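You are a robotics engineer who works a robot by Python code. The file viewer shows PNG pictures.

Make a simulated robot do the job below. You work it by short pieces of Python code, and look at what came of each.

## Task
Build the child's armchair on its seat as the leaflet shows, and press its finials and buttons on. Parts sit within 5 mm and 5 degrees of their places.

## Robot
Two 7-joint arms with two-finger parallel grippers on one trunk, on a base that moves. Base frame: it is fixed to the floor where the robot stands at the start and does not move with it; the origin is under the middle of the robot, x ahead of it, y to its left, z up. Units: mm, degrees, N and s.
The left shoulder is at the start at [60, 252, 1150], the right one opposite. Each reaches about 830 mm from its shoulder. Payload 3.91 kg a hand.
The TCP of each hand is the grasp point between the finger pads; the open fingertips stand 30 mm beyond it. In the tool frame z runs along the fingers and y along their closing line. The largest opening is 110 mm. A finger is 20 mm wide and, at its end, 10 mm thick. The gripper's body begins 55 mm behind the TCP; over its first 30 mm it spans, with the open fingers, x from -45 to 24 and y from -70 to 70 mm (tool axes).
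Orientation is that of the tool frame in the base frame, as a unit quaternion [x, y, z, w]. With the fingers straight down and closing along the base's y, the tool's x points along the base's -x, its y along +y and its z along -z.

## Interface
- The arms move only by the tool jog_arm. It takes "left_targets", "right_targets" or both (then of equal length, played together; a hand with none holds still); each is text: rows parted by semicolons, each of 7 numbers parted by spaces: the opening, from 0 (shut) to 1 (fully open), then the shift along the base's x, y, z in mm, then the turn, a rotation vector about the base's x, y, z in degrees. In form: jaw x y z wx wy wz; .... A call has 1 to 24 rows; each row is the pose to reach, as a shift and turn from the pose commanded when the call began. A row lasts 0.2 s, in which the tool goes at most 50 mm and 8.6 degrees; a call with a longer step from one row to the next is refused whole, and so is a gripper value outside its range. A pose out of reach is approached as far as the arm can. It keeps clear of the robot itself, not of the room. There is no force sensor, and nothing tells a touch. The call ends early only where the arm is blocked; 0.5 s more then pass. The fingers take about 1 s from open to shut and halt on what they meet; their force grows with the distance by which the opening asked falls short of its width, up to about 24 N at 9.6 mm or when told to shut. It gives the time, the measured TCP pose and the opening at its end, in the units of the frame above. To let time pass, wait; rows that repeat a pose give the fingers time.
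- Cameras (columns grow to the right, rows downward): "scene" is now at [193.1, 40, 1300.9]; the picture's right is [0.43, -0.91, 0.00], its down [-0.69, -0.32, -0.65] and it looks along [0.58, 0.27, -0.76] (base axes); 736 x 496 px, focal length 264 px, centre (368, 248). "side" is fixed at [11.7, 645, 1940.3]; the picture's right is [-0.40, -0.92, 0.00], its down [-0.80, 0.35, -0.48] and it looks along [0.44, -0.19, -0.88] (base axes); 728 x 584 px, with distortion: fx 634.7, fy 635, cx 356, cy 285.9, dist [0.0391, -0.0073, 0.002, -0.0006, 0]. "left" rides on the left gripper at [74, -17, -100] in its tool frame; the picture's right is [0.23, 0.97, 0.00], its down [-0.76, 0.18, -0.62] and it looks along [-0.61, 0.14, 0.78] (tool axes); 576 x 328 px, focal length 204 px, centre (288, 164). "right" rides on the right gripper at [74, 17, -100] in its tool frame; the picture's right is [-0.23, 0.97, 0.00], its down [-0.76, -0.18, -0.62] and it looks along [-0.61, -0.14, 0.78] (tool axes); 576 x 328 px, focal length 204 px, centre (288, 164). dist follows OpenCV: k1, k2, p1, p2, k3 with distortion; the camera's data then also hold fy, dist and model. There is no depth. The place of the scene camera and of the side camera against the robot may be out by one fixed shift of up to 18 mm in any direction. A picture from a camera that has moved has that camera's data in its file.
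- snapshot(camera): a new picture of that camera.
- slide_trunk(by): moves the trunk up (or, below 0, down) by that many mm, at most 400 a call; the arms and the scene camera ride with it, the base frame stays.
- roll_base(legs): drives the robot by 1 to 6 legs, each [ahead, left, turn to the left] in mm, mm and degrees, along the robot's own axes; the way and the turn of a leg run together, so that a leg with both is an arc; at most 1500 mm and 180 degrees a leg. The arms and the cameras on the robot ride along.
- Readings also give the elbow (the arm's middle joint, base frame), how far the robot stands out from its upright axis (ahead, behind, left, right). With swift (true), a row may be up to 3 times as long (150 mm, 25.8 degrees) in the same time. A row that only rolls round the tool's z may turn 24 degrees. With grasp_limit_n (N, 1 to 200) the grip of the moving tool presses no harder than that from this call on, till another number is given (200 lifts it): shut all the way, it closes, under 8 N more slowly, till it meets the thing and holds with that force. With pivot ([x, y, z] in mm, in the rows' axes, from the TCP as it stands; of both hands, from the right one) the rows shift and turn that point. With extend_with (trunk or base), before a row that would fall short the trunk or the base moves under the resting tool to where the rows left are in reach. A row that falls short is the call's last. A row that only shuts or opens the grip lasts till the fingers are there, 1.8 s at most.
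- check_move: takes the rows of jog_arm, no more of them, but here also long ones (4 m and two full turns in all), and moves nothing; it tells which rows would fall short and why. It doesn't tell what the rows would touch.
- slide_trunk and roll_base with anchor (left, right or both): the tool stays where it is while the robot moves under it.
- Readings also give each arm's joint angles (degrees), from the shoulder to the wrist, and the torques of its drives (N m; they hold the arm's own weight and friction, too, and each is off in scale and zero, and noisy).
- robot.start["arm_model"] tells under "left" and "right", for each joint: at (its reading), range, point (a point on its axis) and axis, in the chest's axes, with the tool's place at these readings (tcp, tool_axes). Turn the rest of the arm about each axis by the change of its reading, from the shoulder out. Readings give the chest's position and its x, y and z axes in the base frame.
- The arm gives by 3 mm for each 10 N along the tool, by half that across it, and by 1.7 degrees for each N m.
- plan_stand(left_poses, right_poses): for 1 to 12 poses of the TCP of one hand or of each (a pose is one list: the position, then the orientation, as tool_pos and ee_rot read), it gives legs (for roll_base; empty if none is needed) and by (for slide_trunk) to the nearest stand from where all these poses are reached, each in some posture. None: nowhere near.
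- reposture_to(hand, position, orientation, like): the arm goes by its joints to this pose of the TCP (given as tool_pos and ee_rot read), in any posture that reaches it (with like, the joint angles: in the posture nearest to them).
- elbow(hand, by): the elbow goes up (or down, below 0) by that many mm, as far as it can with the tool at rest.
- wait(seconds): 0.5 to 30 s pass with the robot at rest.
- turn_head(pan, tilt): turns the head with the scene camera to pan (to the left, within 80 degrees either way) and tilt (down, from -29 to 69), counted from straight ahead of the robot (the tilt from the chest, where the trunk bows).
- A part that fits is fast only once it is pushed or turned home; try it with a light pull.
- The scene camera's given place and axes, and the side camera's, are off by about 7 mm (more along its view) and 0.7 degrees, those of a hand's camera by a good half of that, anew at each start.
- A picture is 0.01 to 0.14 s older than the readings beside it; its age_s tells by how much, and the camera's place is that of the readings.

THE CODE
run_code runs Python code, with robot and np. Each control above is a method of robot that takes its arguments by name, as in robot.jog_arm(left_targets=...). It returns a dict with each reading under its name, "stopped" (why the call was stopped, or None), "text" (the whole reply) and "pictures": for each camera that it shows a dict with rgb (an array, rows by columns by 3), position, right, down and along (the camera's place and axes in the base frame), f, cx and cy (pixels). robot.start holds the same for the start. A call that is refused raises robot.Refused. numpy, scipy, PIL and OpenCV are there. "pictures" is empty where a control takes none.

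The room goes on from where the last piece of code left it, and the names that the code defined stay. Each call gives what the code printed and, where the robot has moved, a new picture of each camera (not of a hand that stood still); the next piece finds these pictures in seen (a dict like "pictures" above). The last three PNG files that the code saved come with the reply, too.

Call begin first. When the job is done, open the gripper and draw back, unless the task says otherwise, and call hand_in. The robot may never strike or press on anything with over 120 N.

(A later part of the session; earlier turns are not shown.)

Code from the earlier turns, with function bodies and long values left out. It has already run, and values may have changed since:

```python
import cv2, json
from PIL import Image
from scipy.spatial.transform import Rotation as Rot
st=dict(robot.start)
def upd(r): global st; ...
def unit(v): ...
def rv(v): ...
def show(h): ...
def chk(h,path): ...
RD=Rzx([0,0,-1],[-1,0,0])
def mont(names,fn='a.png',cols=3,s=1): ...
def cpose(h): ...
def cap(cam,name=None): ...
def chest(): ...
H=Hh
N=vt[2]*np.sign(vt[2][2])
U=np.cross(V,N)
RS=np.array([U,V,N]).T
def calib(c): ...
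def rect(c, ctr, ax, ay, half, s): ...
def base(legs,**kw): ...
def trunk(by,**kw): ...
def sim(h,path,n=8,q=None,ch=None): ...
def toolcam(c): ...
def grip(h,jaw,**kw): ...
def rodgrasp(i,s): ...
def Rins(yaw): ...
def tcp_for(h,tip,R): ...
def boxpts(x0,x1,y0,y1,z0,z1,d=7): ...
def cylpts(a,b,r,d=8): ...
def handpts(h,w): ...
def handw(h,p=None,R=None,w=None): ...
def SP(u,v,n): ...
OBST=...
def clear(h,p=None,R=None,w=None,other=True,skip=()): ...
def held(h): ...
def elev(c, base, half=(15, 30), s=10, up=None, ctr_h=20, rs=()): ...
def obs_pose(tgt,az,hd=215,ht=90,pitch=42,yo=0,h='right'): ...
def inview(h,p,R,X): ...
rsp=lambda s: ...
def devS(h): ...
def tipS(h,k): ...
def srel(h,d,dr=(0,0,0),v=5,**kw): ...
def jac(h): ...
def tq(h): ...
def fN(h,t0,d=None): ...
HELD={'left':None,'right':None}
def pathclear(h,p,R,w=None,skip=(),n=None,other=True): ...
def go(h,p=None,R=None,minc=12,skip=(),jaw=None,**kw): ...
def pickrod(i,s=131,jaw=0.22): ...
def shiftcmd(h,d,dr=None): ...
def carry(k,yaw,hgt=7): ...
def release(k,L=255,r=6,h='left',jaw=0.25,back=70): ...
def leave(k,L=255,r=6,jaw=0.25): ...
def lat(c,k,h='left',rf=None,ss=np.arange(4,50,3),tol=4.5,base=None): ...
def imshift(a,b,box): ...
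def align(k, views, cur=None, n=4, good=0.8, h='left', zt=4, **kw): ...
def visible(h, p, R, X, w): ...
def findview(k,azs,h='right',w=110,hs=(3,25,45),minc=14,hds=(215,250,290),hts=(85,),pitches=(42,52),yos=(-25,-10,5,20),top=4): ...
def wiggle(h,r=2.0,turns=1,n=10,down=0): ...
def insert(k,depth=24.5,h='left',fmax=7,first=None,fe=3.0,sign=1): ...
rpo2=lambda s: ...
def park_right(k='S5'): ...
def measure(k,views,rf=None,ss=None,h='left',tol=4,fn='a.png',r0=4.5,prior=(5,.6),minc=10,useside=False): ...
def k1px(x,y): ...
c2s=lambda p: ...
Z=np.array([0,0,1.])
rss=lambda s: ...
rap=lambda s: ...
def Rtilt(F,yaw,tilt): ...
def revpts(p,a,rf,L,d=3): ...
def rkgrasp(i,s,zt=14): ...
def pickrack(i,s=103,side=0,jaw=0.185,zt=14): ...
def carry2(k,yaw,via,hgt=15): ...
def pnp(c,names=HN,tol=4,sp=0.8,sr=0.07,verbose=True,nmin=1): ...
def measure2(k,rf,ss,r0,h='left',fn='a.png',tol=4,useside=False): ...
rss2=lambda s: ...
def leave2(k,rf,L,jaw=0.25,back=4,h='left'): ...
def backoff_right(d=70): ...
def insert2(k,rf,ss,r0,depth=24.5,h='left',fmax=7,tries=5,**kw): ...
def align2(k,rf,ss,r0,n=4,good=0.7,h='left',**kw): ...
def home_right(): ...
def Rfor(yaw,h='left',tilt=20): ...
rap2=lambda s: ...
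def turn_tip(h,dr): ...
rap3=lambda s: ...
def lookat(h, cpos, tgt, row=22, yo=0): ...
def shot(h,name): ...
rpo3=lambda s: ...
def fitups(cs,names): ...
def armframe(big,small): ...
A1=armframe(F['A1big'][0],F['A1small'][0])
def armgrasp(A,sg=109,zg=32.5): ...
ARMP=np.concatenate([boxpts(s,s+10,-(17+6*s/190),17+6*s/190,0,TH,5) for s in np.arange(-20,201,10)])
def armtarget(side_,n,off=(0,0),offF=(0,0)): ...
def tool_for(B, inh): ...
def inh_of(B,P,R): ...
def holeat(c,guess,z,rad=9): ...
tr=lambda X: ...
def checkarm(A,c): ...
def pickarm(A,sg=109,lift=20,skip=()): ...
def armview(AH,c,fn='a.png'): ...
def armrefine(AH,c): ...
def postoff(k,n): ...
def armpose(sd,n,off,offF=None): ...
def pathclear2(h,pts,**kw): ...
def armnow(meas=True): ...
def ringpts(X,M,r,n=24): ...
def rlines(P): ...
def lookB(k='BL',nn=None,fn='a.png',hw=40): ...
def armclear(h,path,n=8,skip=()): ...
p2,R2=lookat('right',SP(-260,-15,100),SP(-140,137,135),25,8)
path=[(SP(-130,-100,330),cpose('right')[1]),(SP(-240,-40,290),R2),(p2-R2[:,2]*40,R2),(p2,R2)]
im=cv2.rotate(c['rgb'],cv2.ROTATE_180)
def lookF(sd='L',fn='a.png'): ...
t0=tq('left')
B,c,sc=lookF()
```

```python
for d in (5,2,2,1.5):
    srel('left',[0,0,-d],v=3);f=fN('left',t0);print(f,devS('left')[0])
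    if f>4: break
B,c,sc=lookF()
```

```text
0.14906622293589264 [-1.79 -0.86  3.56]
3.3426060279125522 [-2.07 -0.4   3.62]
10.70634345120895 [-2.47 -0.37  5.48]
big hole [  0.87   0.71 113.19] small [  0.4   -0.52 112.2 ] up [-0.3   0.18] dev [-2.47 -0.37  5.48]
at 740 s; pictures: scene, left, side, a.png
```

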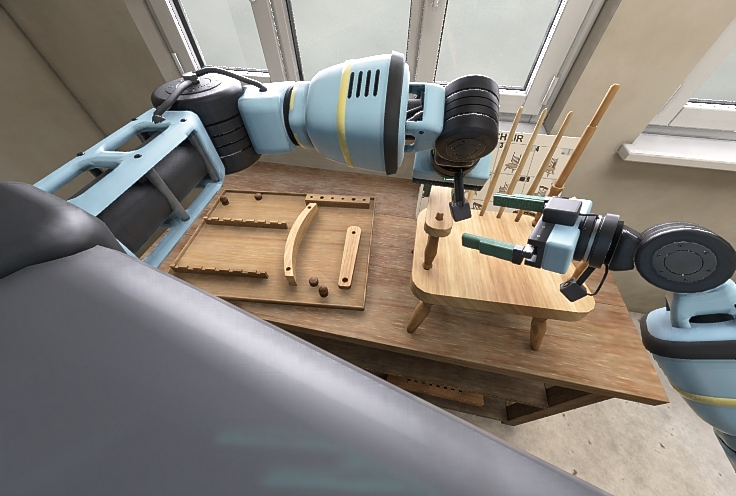

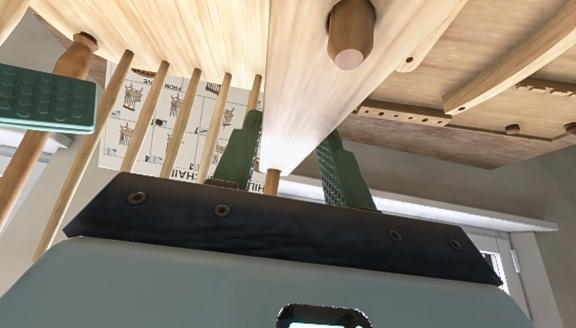

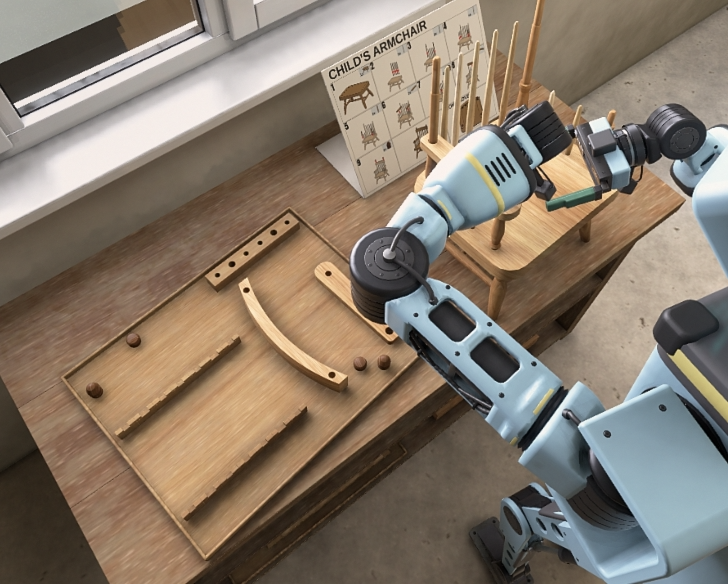

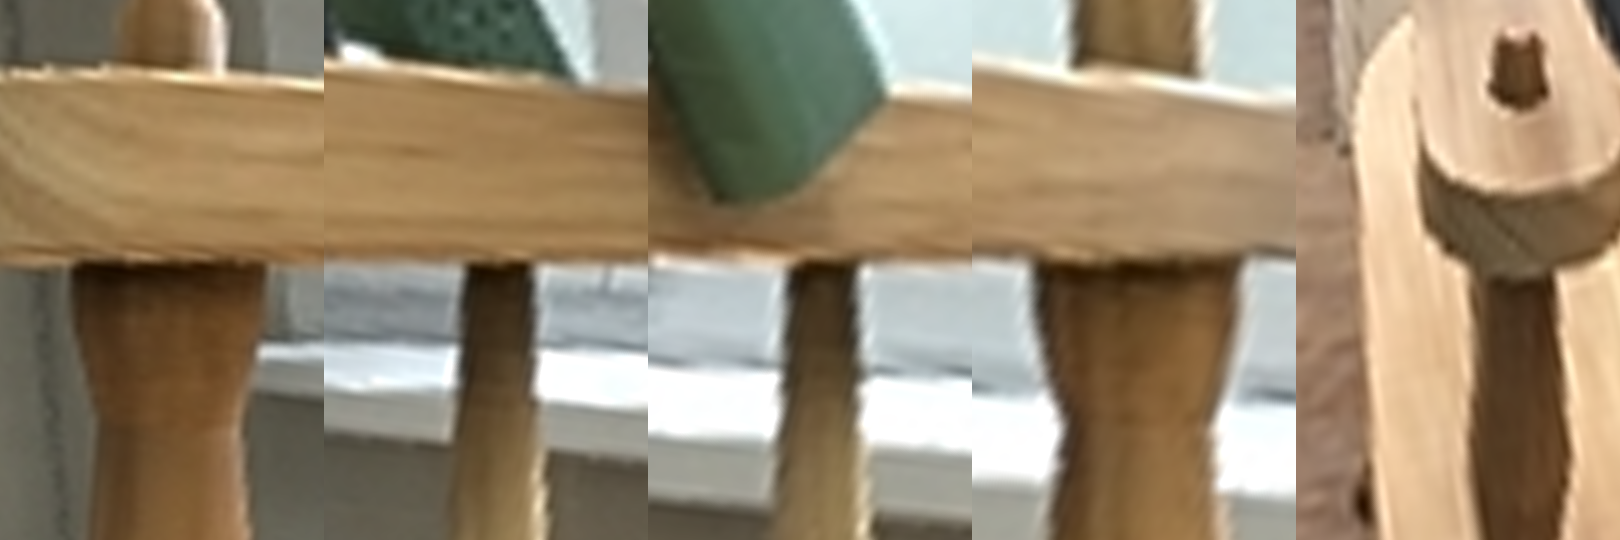

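```python
srel('left',[0,0,2],v=3);grip('left',0.6);HELD['left']=None
AL=armtarget('L',113.5,(0.7,0.3),(0,-0.5));OBST['AL']=ARMP@AL[1].T+AL[0]
P,R=cpose('left');print(pathclear('left',P+N*60,R))
srel('left',[0,0,30],v=8);print(go('left',P+N*130-U*20,R,minc=8))
c=calib(cap('right','ar3'));im=cv2.rotate(c['rgb'],cv2.ROTATE_180);Image.fromarray(im[100:328,150:480]).resize((1320,912),Image.BICUBIC).save('a.png')
print(go('right',cpose('right')[0]-cpose('right')[1][:,2]*50+N*40))
```

```text
width 65.4 None []
{'AL': 12, 'right': 23, 'L1': 39}
{'AL': 34, 'right': 48, 'L1': 53}
{'AL': 44, 'FR': 58, 'FL': 71}
at 745 s; pictures: scene, right, left, side, a.png
```

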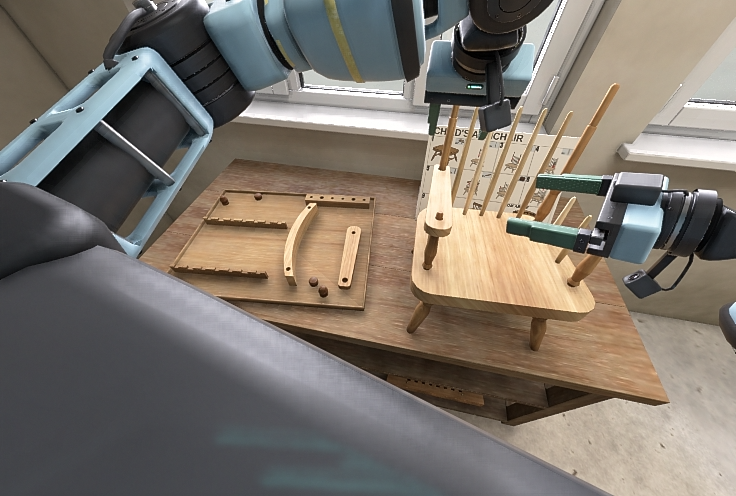

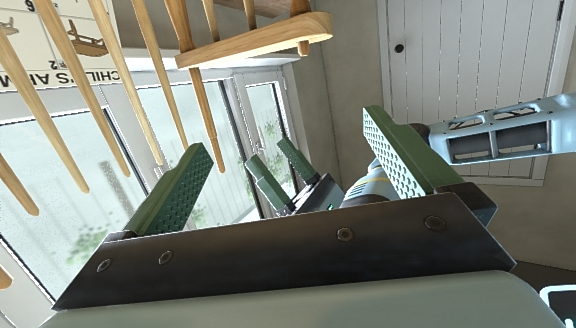

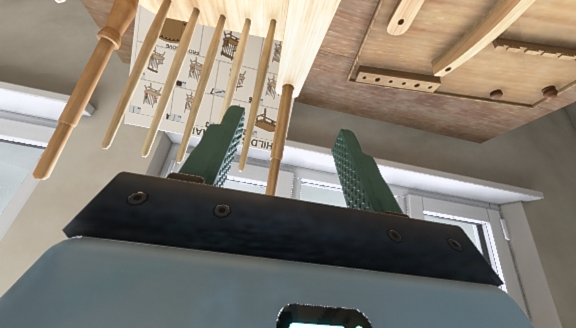

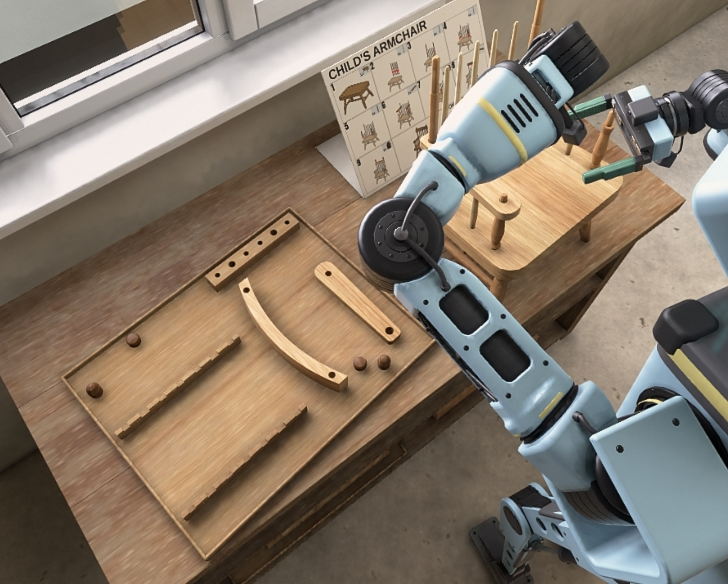

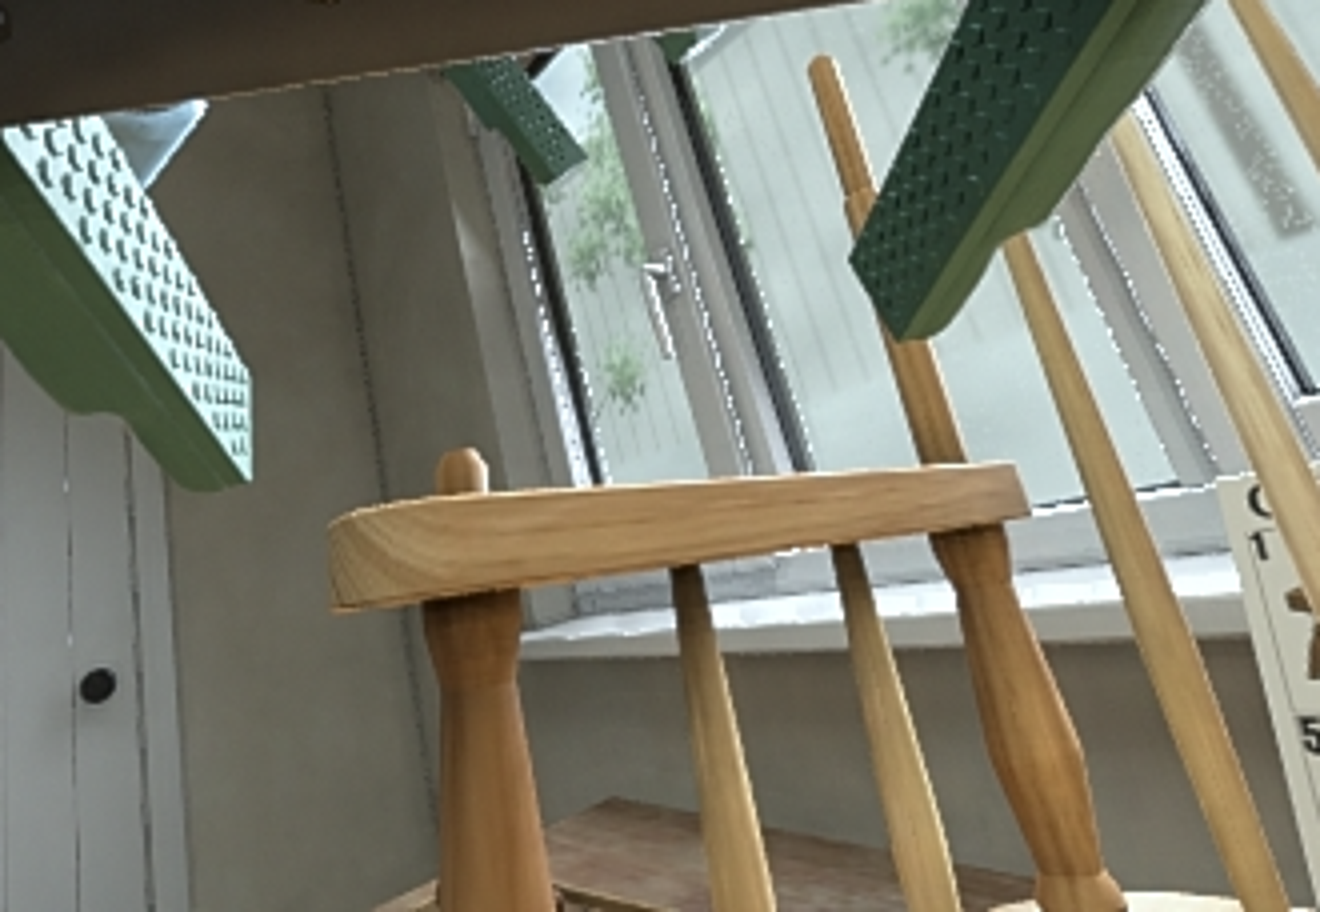

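```python
print([j['range'] for j in robot.start['arm_model']['left']['joints']] if 'joints' in robot.start['arm_model']['left'] else robot.start['arm_model']['left'])
print(st['chest position'],st['chest axes'],st['robot x, y, heading'])
g,Rg=armgrasp(A1);print(g,Rg)
show('left')
hp=([560,-330,1120],rv([0,0,40])@rv([0,-30,0])@RD)
print(pathclear2('right',[(SP(-260,-150,260),cpose('right')[1]),hp]))
```

```text
{'at': [28.71, 111.58, 25.46, 126.23, 124.62, -98.37, 43.23], 'range': [[-66.0, 170.0], [-23.0, 147.0], [-147.0, 147.0], [2.0, 144.0], [-164.0, 164.0], [-115.0, 115.0], [-172.0, 172.0]], 'point': [[20.0, 182.0, 0.0], [20.0, 252.0, 0.0], [2.4, 344.8, 32.2], [-20.8, 556.7, 130.9], [43.4, 509.8, 196.1], [166.3, 368.4, 288.4], [190.0, 368.4, 238.7]], 'axis': [[0.0, -1.0, 0.0], [0.8771, 0.0, 0.4803], [0.1767, -0.9299, -0.3226], [0.7803, 0.3321, -0.5299], [-0.5883, 0.6772, -0.4419], [-0.6179, -0.729, -0.2946], [-0.4304, 0.0, 0.9026]], 'slides': [False, False, False, False, False, False, False], 'tcp': [248.1, 368.4, 116.9], 'tool_axes': [[-0.9026, -0.0006, -0.4304], [-0.0005, 1.0, -0.0003], [0.4304, 0.0, -0.9026]]}
[27.0, 87.2, 1254.3] [[0.9861, 0.0059, -0.1659], [-0.006, 1.0, 0.0001], [0.1659, 0.0009, 0.9861]] [33.5, 88.5, 0.3]
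[578.62 411.9  801.8 ] [[ 0.77  0.34 -0.54]
 [ 0.28 -0.94 -0.2 ]
 [-0.57 -0.   -0.82]]
left p [ 560.5  189.9 1222.3] z [ 0.47  0.09 -0.88] x [-0.85 -0.2  -0.48] w 65.4 q [109.5, 23.6, -79.6, 94.9, 71.4, -98.8, 80.0] el [357.7, 448.6, 1311.4]
[{'FR': 74, 'left': 93}, {}]
at 745 s; pictures: none, as the robot has not moved
```

```python
go('right',SP(-260,-150,260));go('right',*hp)
Rv=lambda yaw: rv([0,0,yaw])@RD
ch0=chest();print(ch0)
for sgn in(1,-1):
  for dz,dy in((0,0),(-120,0),(-120,100)):
    ch=(ch0[0]+[0,dy,dz],ch0[1]);print('sgn',sgn,dz,dy)
    pth=[([520,330+dy,1180+dz],Rv(20)),([540,400,1050],Rv(20+sgn*60)),([540,400,1000],Rv(20+sgn*120)),([560,400,960],Rv(20+sgn*180)),(g+Z*100,Rg),(g,Rg)]
    sim('left',pth,ch=ch)
```

```text
(array([  27.1,   87.3, 1254.3]), array([[ 0.99, -0.01,  0.17],
       [ 0.01,  1.  ,  0.  ],
       [-0.17, -0.  ,  0.99]]))
sgn 1 0 0
[ 103.   41.  -75.   92.   93. -107.   71.] err 0.0 margin 8 elbow [ 313.  538. 1276.]
[ 91.  49. -79.  89.  84. -94. 119.] err 0.0 margin 9 elbow [ 284.  571. 1220.]
[  63.   39.  -43.   88.   60. -108.  172.] err 0.0 margin 0 elbow [ 275.  535. 1107.]
[  58.  -18.   37.   80.  -41. -112.  167.] err 32.7 margin 0 elbow [ 304.  255. 1057.]
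[  84.   -4.   96.   28.  -90. -102.  172.] err 27.8 margin 0 elbow [ 367.  348. 1161.]
[ 77.  -2. 101.  24. -90. -89. 172.] err 49.3 margin 0 elbow [ 351.  358. 1118.]
sgn 1 -120 0
[ 103.   41.  -75.   92.   93. -107.   71.] err 0.0 margin 8 elbow [ 313.  538. 1156.]
[ 103.   47.  -76.   86.   91. -106.  119.] err 0.0 margin 8 elbow [ 293.  563. 1153.]
[  81.   42.  -50.   86.   74. -115.  172.] err 13.1 margin 0 elbow [ 299.  546. 1064.]
[  77.  -23.   49.   80.  -62. -115.  157.] err 86.2 margin 0 elbow [ 344.  232. 1028.]
[  95.   -5.   95.   31.  -96. -115.  172.] err 12.7 margin 0 elbow [ 378.  341. 1100.]
[  86.   -4.   95.   29.  -90. -105.  172.] err 24.4 margin 0 elbow [ 369.  346. 1049.]
sgn 1 -120 100
[ 103.   41.  -75.   92.   93. -107.   71.] err 0.0 margin 8 elbow [ 313.  638. 1156.]
[ 103.   36.  -77.   86.   92. -105.  131.] err 0.0 margin 8 elbow [ 331.  611. 1157.]
[ 140.   21. -147.   87.  138.  -62.  172.] err 5.7 margin 0 elbow [ 301.  542. 1319.]
[ 125.   27. -147.   69.  164.  -61.  172.] err 130.8 margin 0 elbow [ 329.  577. 1241.]
[  94.    2. -147.    2.  155. -115.  172.] err 127.3 margin 0 elbow [ 374.  437. 1071.]
[  85.    3. -147.    2.  159. -104.  172.] err 84.1 margin 0 elbow [ 361.  443. 1022.]
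sgn -1 0 0
[ 103.   41.  -75.   92.   93. -107.   71.] err 0.0 margin 8 elbow [ 313.  538. 1276.]
[ 92.  49. -80.  89.  85. -94.  -1.] err 0.0 margin 9 elbow [ 284.  572. 1223.]
[ 88.  48. -84.  88.  83. -88. -61.] err 0.0 margin 22 elbow [ 283.  570. 1207.]
[  87.   45.  -87.   80.   82.  -82. -124.] err 0.0 margin 28 elbow [ 296.  553. 1195.]
[  83.   14.  -85.   11.   95. -103. -164.] err 21.0 margin 8 elbow [ 361.  394. 1157.]
[  74.   14.  -79.   11.   89.  -89. -165.] err 44.4 margin 7 elbow [ 346.  391. 1114.]
sgn -1 -120 0
[ 103.   41.  -75.   92.   93. -107.   71.] err 0.0 margin 8 elbow [ 313.  538. 1156.]
[ 102.   47.  -75.   86.   91. -107.   -1.] err 0.0 margin 8 elbow [ 293.  562. 1150.]
[  97.   48.  -77.   88.   88. -102.  -60.] err 0.0 margin 9 elbow [ 289.  568. 1129.]
[  95.   46.  -79.   83.   86.  -97. -123.] err 0.0 margin 14 elbow [ 297.  558. 1116.]
[  94.   15. -101.   11.  111. -115. -163.] err 4.7 margin 0 elbow [ 372.  397. 1094.]
[  85.   14.  -96.   11.  106. -104. -164.] err 17.4 margin 1 elbow [ 364.  395. 1046.]
sgn -1 -120 100
[ 103.   41.  -75.   92.   93. -107.   71.] err 0.0 margin 8 elbow [ 313.  638. 1156.]
[ 102.   35.  -75.   86.   91. -106.   11.] err 0.0 margin 8 elbow [ 332.  610. 1153.]
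[  98.   37.  -77.   89.   88. -102.  -49.] err 0.0 margin 9 elbow [ 329.  617. 1129.]
[  95.   35.  -80.   84.   86.  -97. -112.] err 0.0 margin 14 elbow [ 334.  607. 1115.]
[  92.   11.  -82.   21.  100. -115. -146.] err 0.0 margin 0 elbow [ 375.  474. 1089.]
[  84.    6.  -82.   11.   95. -105. -155.] err 11.2 margin 1 elbow [ 368.  445. 1044.]
at 749 s; pictures: scene, right, side
```

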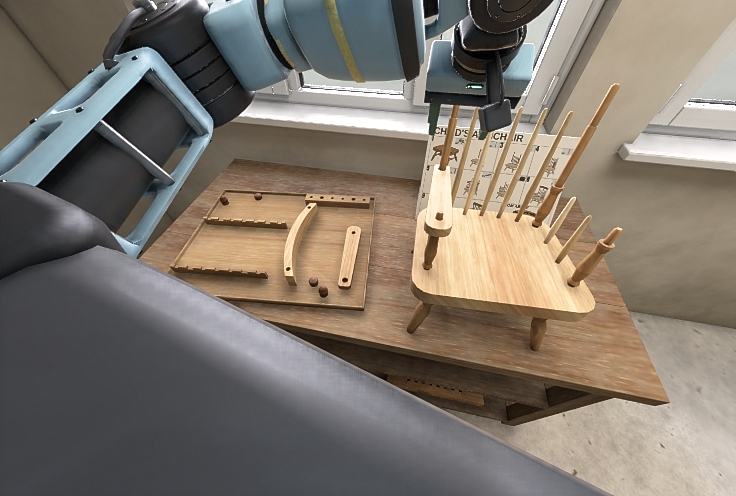

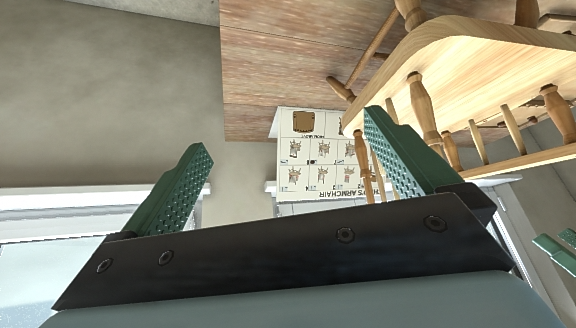

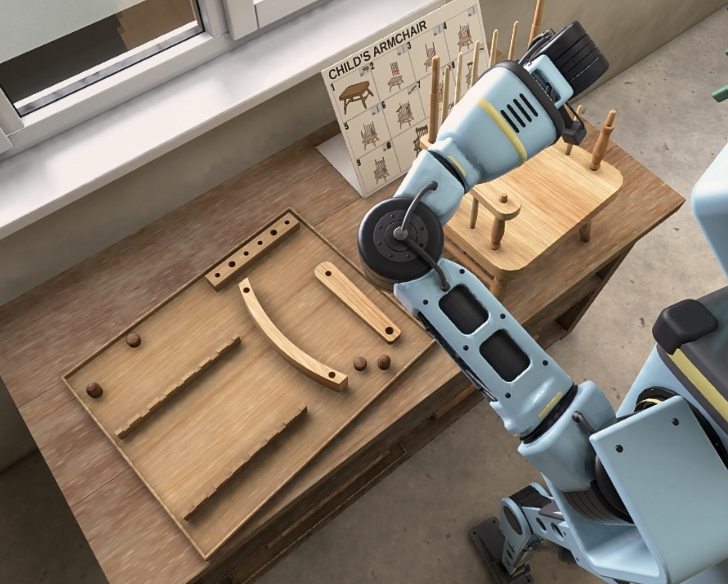

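```python
print(go('left',[500,260,1230]));print(go('left',[500,400,1130],Rv(0)));show('left')
print(st['stands out'])
trunk(-100)
print(st['stands out']);show('left');show('right')
```

```text
{}
{}
left p [ 501.2  399.7 1132.6] z [ 0. -0. -1.] x [-1. -0. -0.] w 65.4 q [99.5, 53.2, -78.1, 98.1, 91.8, -101.7, 45.0] el [268.7, 590.6, 1258.8]
[582.0, 280.0, 574.0, 603.0]
None [] [78.9, 88.4, 1150.5] [[0.8967, 0.0055, -0.4427], [-0.0061, 1.0, 0.0001], [0.4427, 0.0026, 0.8967]] [-405.0, 110.0]
[580.0, 289.0, 589.0, 621.0]
left p [ 498.5  400.2 1032.9] z [ 0. -0. -1.] x [-1.   -0.01 -0.  ] w 65.4 q [97.6, 54.5, -51.3, 110.6, 87.6, -115.2, 51.7] el [303.3, 598.0, 1091.5]
right p [ 558.8 -330.3 1022.7] z [ 0.38  0.32 -0.87] x [-0.66 -0.56 -0.5 ] w 110.1 q [65.6, 63.4, -14.2, 101.6, 83.2, -91.9, -17.2] el [224.7, -456.7, 1038.9]
at 753 s; pictures: scene, right, left, side
```

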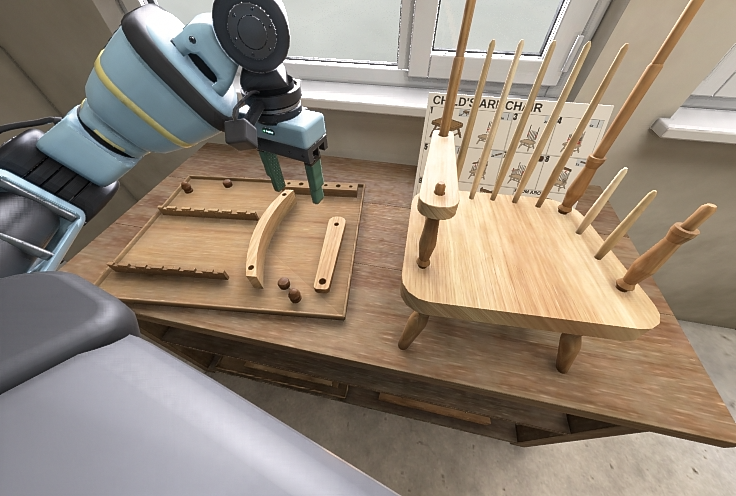

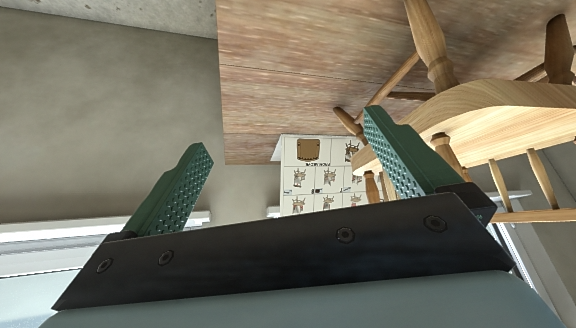

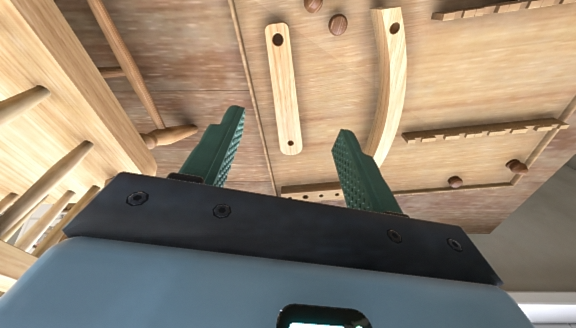

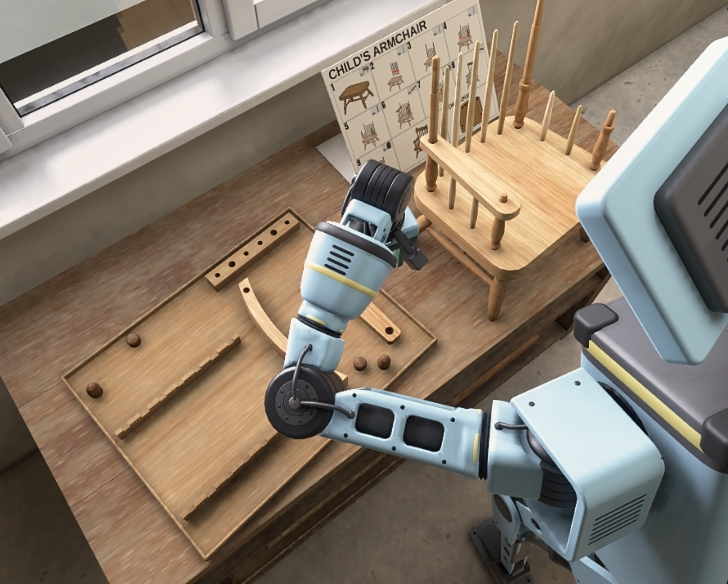

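```python
ch0=chest();chm=(np.array([60,88,1200.]),rv([0,19.5,0]))
for nm,cc in(('low',ch0),('mid',chm)):
 for dx,dy in((0,60),(30,60),(60,60),(30,120)):
    ch=(cc[0]+[dx,dy,0],cc[1]);print(nm,dx,dy)
    pth=[([540,400,1000],Rv(-80)),([560,400,930],Rv(-160)),(g+Z*60,Rg),(g,Rg)]
    sim('left',pth,ch=ch,n=6)
```

```text
low 0 60
[ 100.   44.  -59.  103.   82. -111.  -26.] err 0.0 margin 0 elbow [ 345.  614. 1083.]
[  97.   44.  -67.   98.   78. -101. -110.] err 0.0 margin 6 elbow [ 343.  613. 1068.]
[  95.   28.  -68.   52.   93. -113. -134.] err 0.0 margin 2 elbow [ 385.  533. 1042.]
[  92.   24.  -70.   44.   90. -108. -141.] err 0.0 margin 3 elbow [ 386.  513. 1021.]
low 30 60
[  98.   47.  -58.  110.   84. -112.  -22.] err 0.0 margin 0 elbow [ 363.  627. 1079.]
[  95.   47.  -65.  106.   78. -102. -106.] err 0.0 margin 5 elbow [ 358.  627. 1063.]
[  92.   34.  -67.   65.   95. -113. -128.] err 0.0 margin 2 elbow [ 395.  564. 1031.]
[  88.   31.  -69.   59.   91. -107. -133.] err 0.0 margin 3 elbow [ 394.  549. 1010.]
low 60 60
[  96.   49.  -56.  117.   86. -112.  -18.] err 0.0 margin 0 elbow [ 380.  639. 1077.]
[  92.   50.  -64.  113.   79. -103. -102.] err 0.0 margin 4 elbow [ 374.  639. 1059.]
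[  88.   39.  -65.   76.   97. -112. -122.] err 0.0 margin 3 elbow [ 405.  588. 1024.]
[  85.   36.  -67.   70.   93. -106. -128.] err 0.0 margin 4 elbow [ 403.  576. 1002.]
low 30 120
[ 100.   38.  -60.  109.   83. -112.  -14.] err 0.0 margin 0 elbow [ 394.  648. 1077.]
[  97.   39.  -69.  105.   78. -102.  -99.] err 0.0 margin 4 elbow [ 389.  650. 1062.]
[  92.   28.  -68.   66.   96. -110. -121.] err 0.0 margin 5 elbow [ 409.  595. 1027.]
[  89.   26.  -70.   59.   92. -105. -127.] err 0.0 margin 5 elbow [ 406.  580. 1005.]
mid 0 60
[  91.   44.  -64.   99.   78. -104.  -30.] err 0.0 margin 2 elbow [ 327.  612. 1122.]
[  89.   43.  -73.   92.   75.  -93. -113.] err 0.0 margin 13 elbow [ 329.  605. 1109.]
[  88.   20.  -73.   34.   90. -108. -146.] err 0.0 margin 7 elbow [ 383.  488. 1086.]
[  87.    9.  -75.   11.   87. -102. -160.] err 4.0 margin 8 elbow [ 389.  425. 1072.]
mid 30 60
[  89.   47.  -63.  107.   79. -104.  -25.] err 0.0 margin 2 elbow [ 343.  627. 1119.]
[  87.   46.  -72.  100.   75.  -94. -109.] err 0.0 margin 12 elbow [ 344.  620. 1106.]
[  85.   29.  -72.   53.   93. -107. -136.] err 0.0 margin 8 elbow [ 390.  535. 1074.]
[  82.   23.  -74.   41.   90. -102. -144.] err 0.0 margin 8 elbow [ 393.  506. 1053.]
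mid 60 60
[  87.   50.  -62.  114.   81. -105.  -21.] err 0.0 margin 2 elbow [ 359.  639. 1117.]
[  85.   49.  -71.  107.   75.  -95. -105.] err 0.0 margin 12 elbow [ 360.  634. 1103.]
[  82.   35.  -71.   65.   95. -106. -130.] err 0.0 margin 9 elbow [ 400.  566. 1068.]
[  78.   31.  -73.   56.   92. -101. -136.] err 0.0 margin 10 elbow [ 401.  545. 1045.]
mid 30 120
[  90.   39.  -66.  106.   79. -105.  -18.] err 0.0 margin 2 elbow [ 373.  649. 1115.]
[  89.   39.  -75.   99.   75.  -94. -102.] err 0.0 margin 12 elbow [ 373.  645. 1104.]
[  85.   24.  -73.   53.   94. -105. -130.] err 0.0 margin 10 elbow [ 401.  567. 1071.]
[  82.   19.  -75.   42.   92. -101. -138.] err 0.0 margin 10 elbow [ 400.  538. 1050.]
at 753 s; pictures: none, as the robot has not moved
```

```python
P,R=cpose('right');print(clear('right',P+[40,70,30],R))
trunk(30);base([[40,70,0]])
print(go('left',[540,420,1000],Rv(-80)));show('left')
print(go('left',[560,410,950],Rv(-160)));show('left')
c=calib(cap('left'));print(checkarm(A1,c))
print(pathclear('left',g+Z*100,Rg));chk('left',[(g+Z*100,Rg),(g,Rg)])
```

```text
{'FR': 91, 'seat': 94, 'R1': 128, 'R2': 175}
None [] [70.0, 88.6, 1180.6] [[0.9201, 0.0055, -0.3917], [-0.006, 1.0, 0.0], [0.3916, 0.0024, 0.9201]] [-435.0, 80.0]
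None [] [76.2, 161.2, 0.6] [109.4, 159.7, 1180.8] [580.0, 280.0, 586.0, 615.0]
{}
left p [ 540.4  419.1 1001.1] z [-0.  0. -1.] x [-0.17  0.99  0.  ] w 65.4 q [100.6, 51.6, -71.4, 110.3, 86.0, -101.1, -23.3] el [348.3, 654.7, 1133.0]
{}
left p [561.1 408.3 950.3] z [-0. -0. -1.] x [ 0.94  0.34 -0.  ] w 65.4 q [99.2, 48.8, -77.5, 105.4, 81.9, -94.3, -105.1] el [358.1, 642.5, 1124.8]
[(0, array([-0.25, -0.16,  0.  ]))]
{'A1': 88}
every row is in reach
at 762 s; pictures: scene, right, left, side
```

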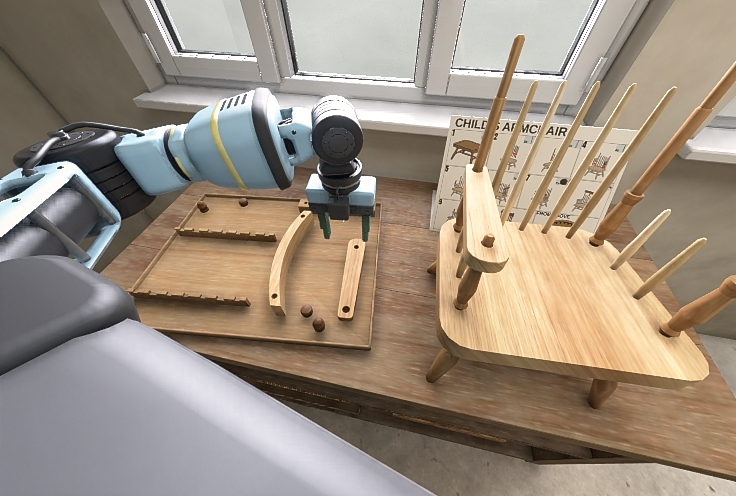

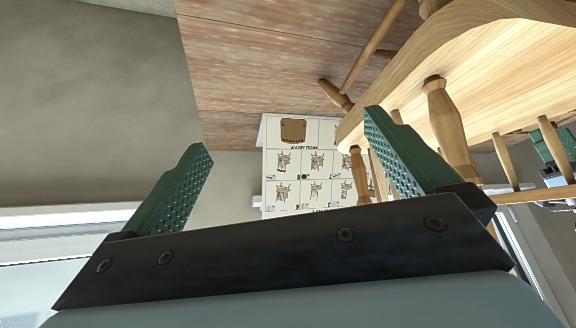

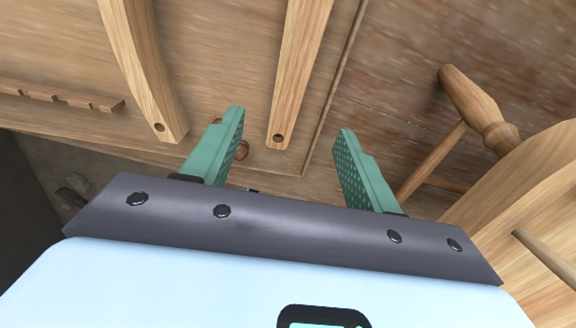

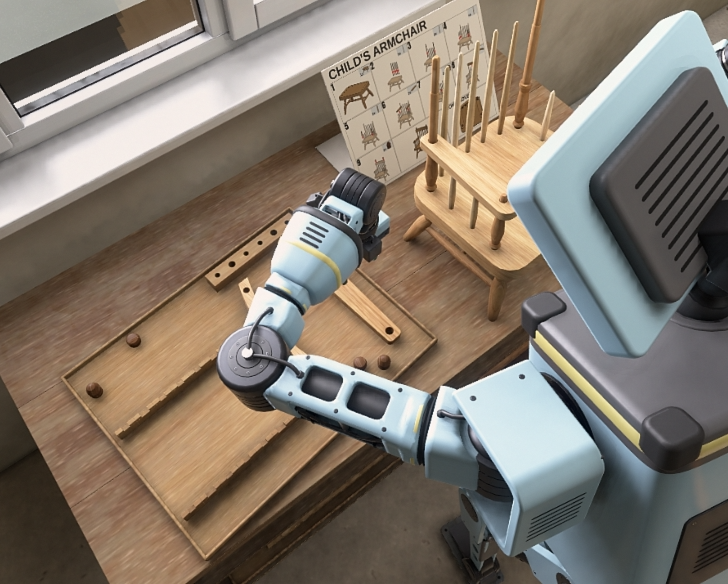

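```python
A1pts=OBST.pop('A1')
AH,c3=pickarm(A1)
show('left')
```

```text
holes off [(0, array([-1.59, -0.26,  0.  ]))]
[-0.19  1.28  1.9 ] 0.2832133726188386
[-0.9   0.41  0.54] -0.2165069653342386
width 40.7 None []
inh [-69.38   0.14  89.46] [ 0.82  0.   -0.58]
width 40.7
[274.42 168.46] (array([271.08, 168.61]), np.float64(19.85916244331822))
[274.42 168.46] (array([274.1 , 169.01]), np.float64(42.637395053324255))
[274.42 168.46] (array([274.06, 168.97]), np.float64(42.44366689993002))
left p [578.6 414.4 821.9] z [-0.54 -0.2  -0.82] x [ 0.77  0.28 -0.58] w 40.7 q [88.6, 31.0, -78.9, 57.8, 98.5, -101.9, -133.8] el [403.5, 561.8, 1052.5]
at 770 s; pictures: scene, left, side, a.png
```

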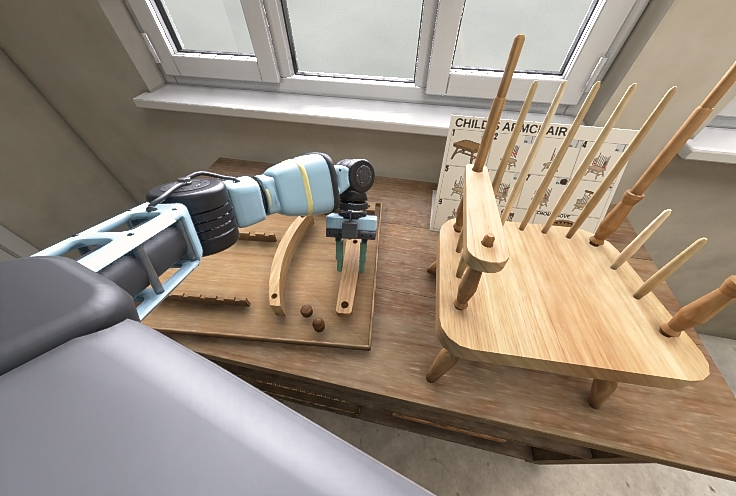

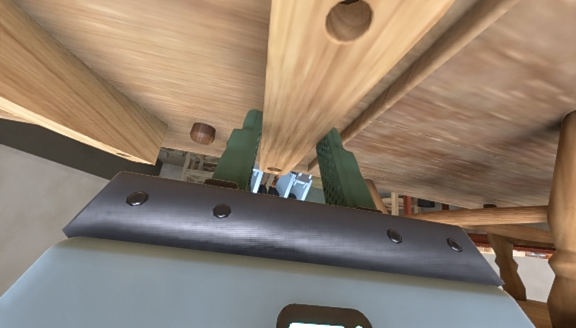

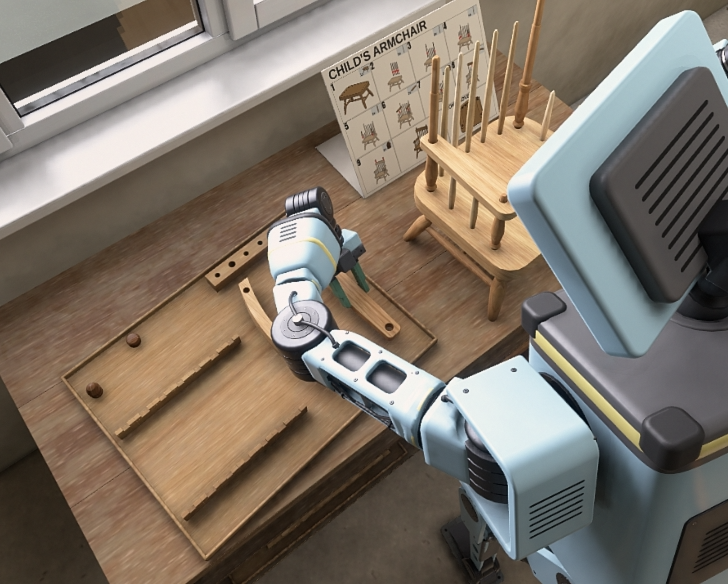

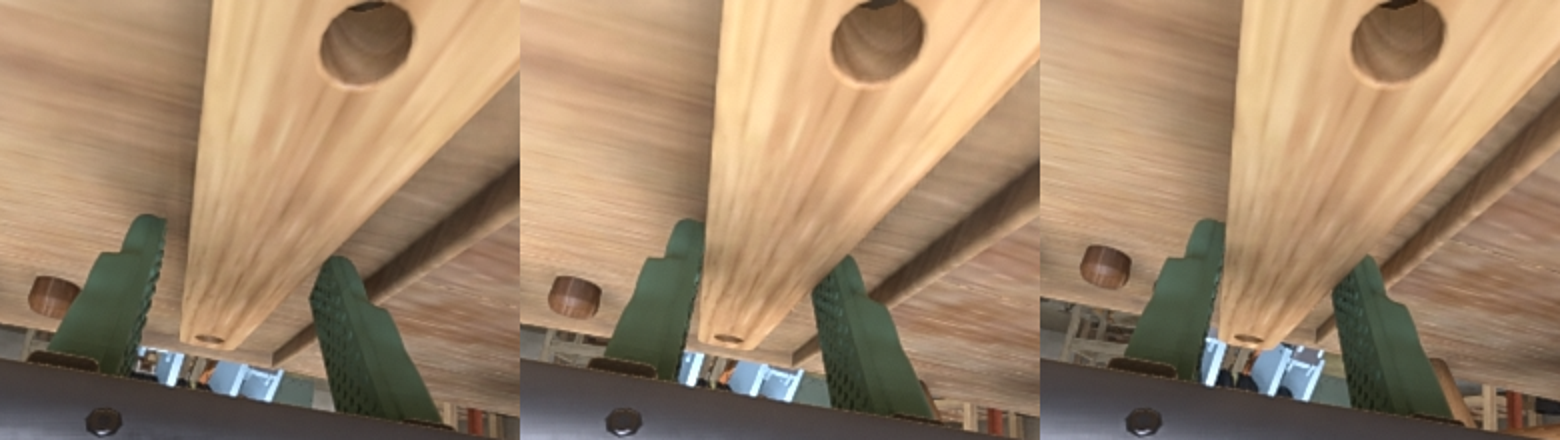

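```python
AH=armrefine(AH,c3);armview(AH,c3);HELD['left']=ARMP@AH[1].T+AH[0]
P,R=cpose('left')
pth=[(P+[0,0,60],R),([520,430,930],R),([520,440,960],rv([0,0,60])@R),([520,440,980],rv([0,0,120])@R),([520,420,1020],rv([0,0,175])@R)]
print(pathclear2('left',pth));armclear('left',pth)
```

```text
lateral/along [(0.4, 0.0), (1.2, -1.5)]
[{'seat': 98}, {}, {'seat': 90}, {'seat': 82}, {}]
[  93.   34.  -77.   66.  102. -107. -127.] err 0.0 margin 8 {'seat': 122, 'crest': 150, 'AL': 150}
[  93.   47.  -74.   87.  107. -107. -117.] err 0.0 margin 8 {'seat': 148, 'AL': 153, 'BL': 162}
[ 88.  67. -69. 105. 112. -76. -67.] err 0.0 margin 11 {'AL': 191, 'BL': 199, 'seat': 206}
[ 87.  77. -69. 130.  75. -56.  13.] err 0.0 margin 14 {'crest': 236, 'AL': 256, 'FL': 270}
[  94.   58.  -68.  138.   52. -101.   85.] err 0.0 margin 5 {'AL': 157, 'FL': 171, 'L1': 199}
at 770 s; pictures: a.png
```

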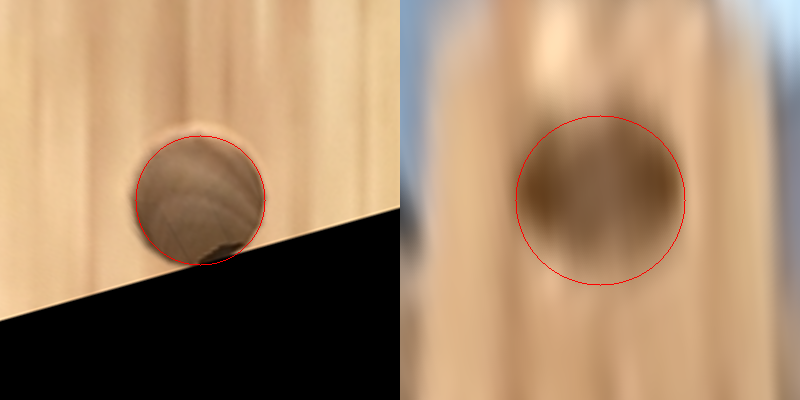

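```python
pth=[(P+[0,0,60],R),([530,440,930],R),([540,450,970],rv([0,0,60])@R),([570,460,1000],rv([0,0,120])@R),([590,450,1030],rv([0,0,175])@R)]
for p_,R_ in pth: print(go('left',p_,R_,v=25,w=6))
show('left');c=calib(cap('left'));armview(AH,c)
Pt,Rt=armpose('R',315,(3,1));print(Pt,Rt[:,2]);print(robot.plan_stand(left_poses=[[*Pt,*Rot.from_matrix(Rt).as_quat()]])['text'])
```

```text
{'seat': 98}
{}
{'seat': 93}
{'seat': 86}
{}
left p [ 591.   452.1 1028.2] z [ 0.56  0.15 -0.82] x [-0.79 -0.21 -0.58] w 40.7 q [103.3, 58.8, -76.1, 123.2, 54.1, -89.3, 76.3] el [319.8, 682.2, 1143.0]
[ 665.1   -56.93 1296.81] [ 0.45  0.19 -0.87]
legs: [[75.0, -300.0, 0.0]]
by: 0.0
at 779 s; pictures: scene, left, side, a.png
```

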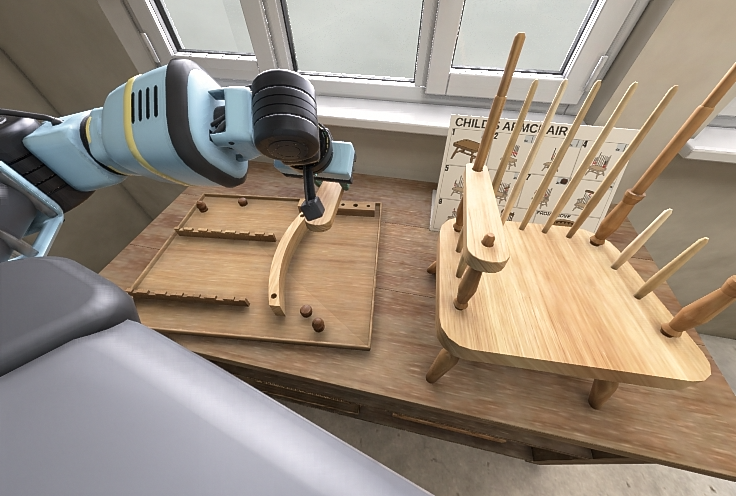

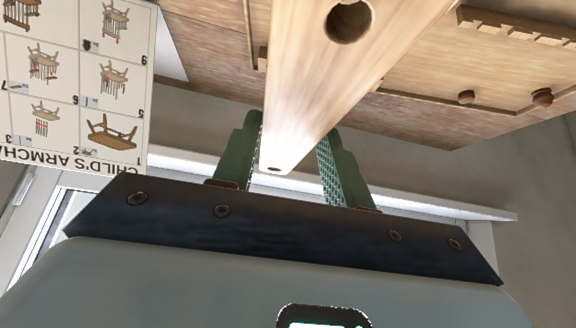

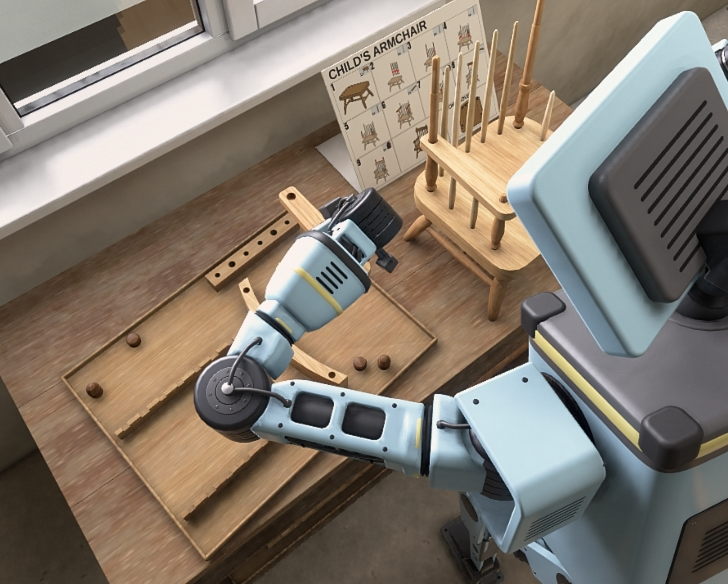

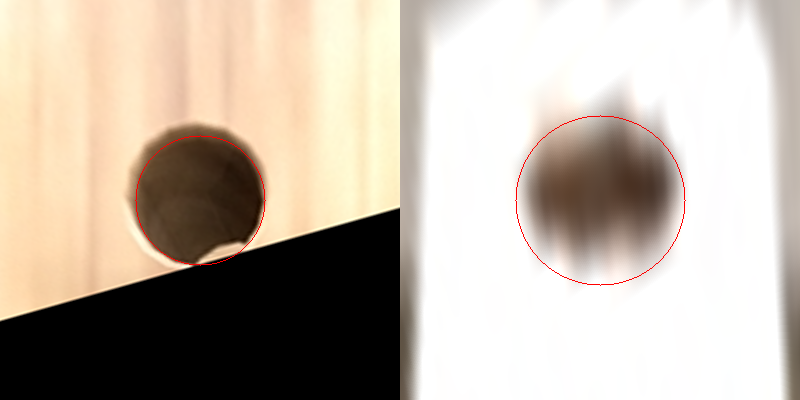

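```python
trunk(65)
print(go('left',[560,400,1200],Rt,v=25));print(go('left',[590,370,1320],Rt,v=25));show('left')
r=robot.turn_head(pan=-60,tilt=35);Image.fromarray(cap('scene')['rgb']).save('a.png')
r=upd(robot.turn_head(pan=10,tilt=30))
```

```text
None [] [71.6, 158.9, 1249.1] [[0.981, 0.006, -0.1938], [-0.0061, 1.0, 0.0], [0.1938, 0.0012, 0.981]] [-498.0, 16.0]
{}
{}
left p [ 588.5  371.4 1321.2] z [ 0.46  0.18 -0.87] x [-0.81 -0.32 -0.49] w 40.7 q [124.1, 34.4, -79.4, 93.1, 80.8, -107.1, 75.5] el [352.7, 578.4, 1365.2]
at 788 s; pictures: scene, right, left, side, a.png
```

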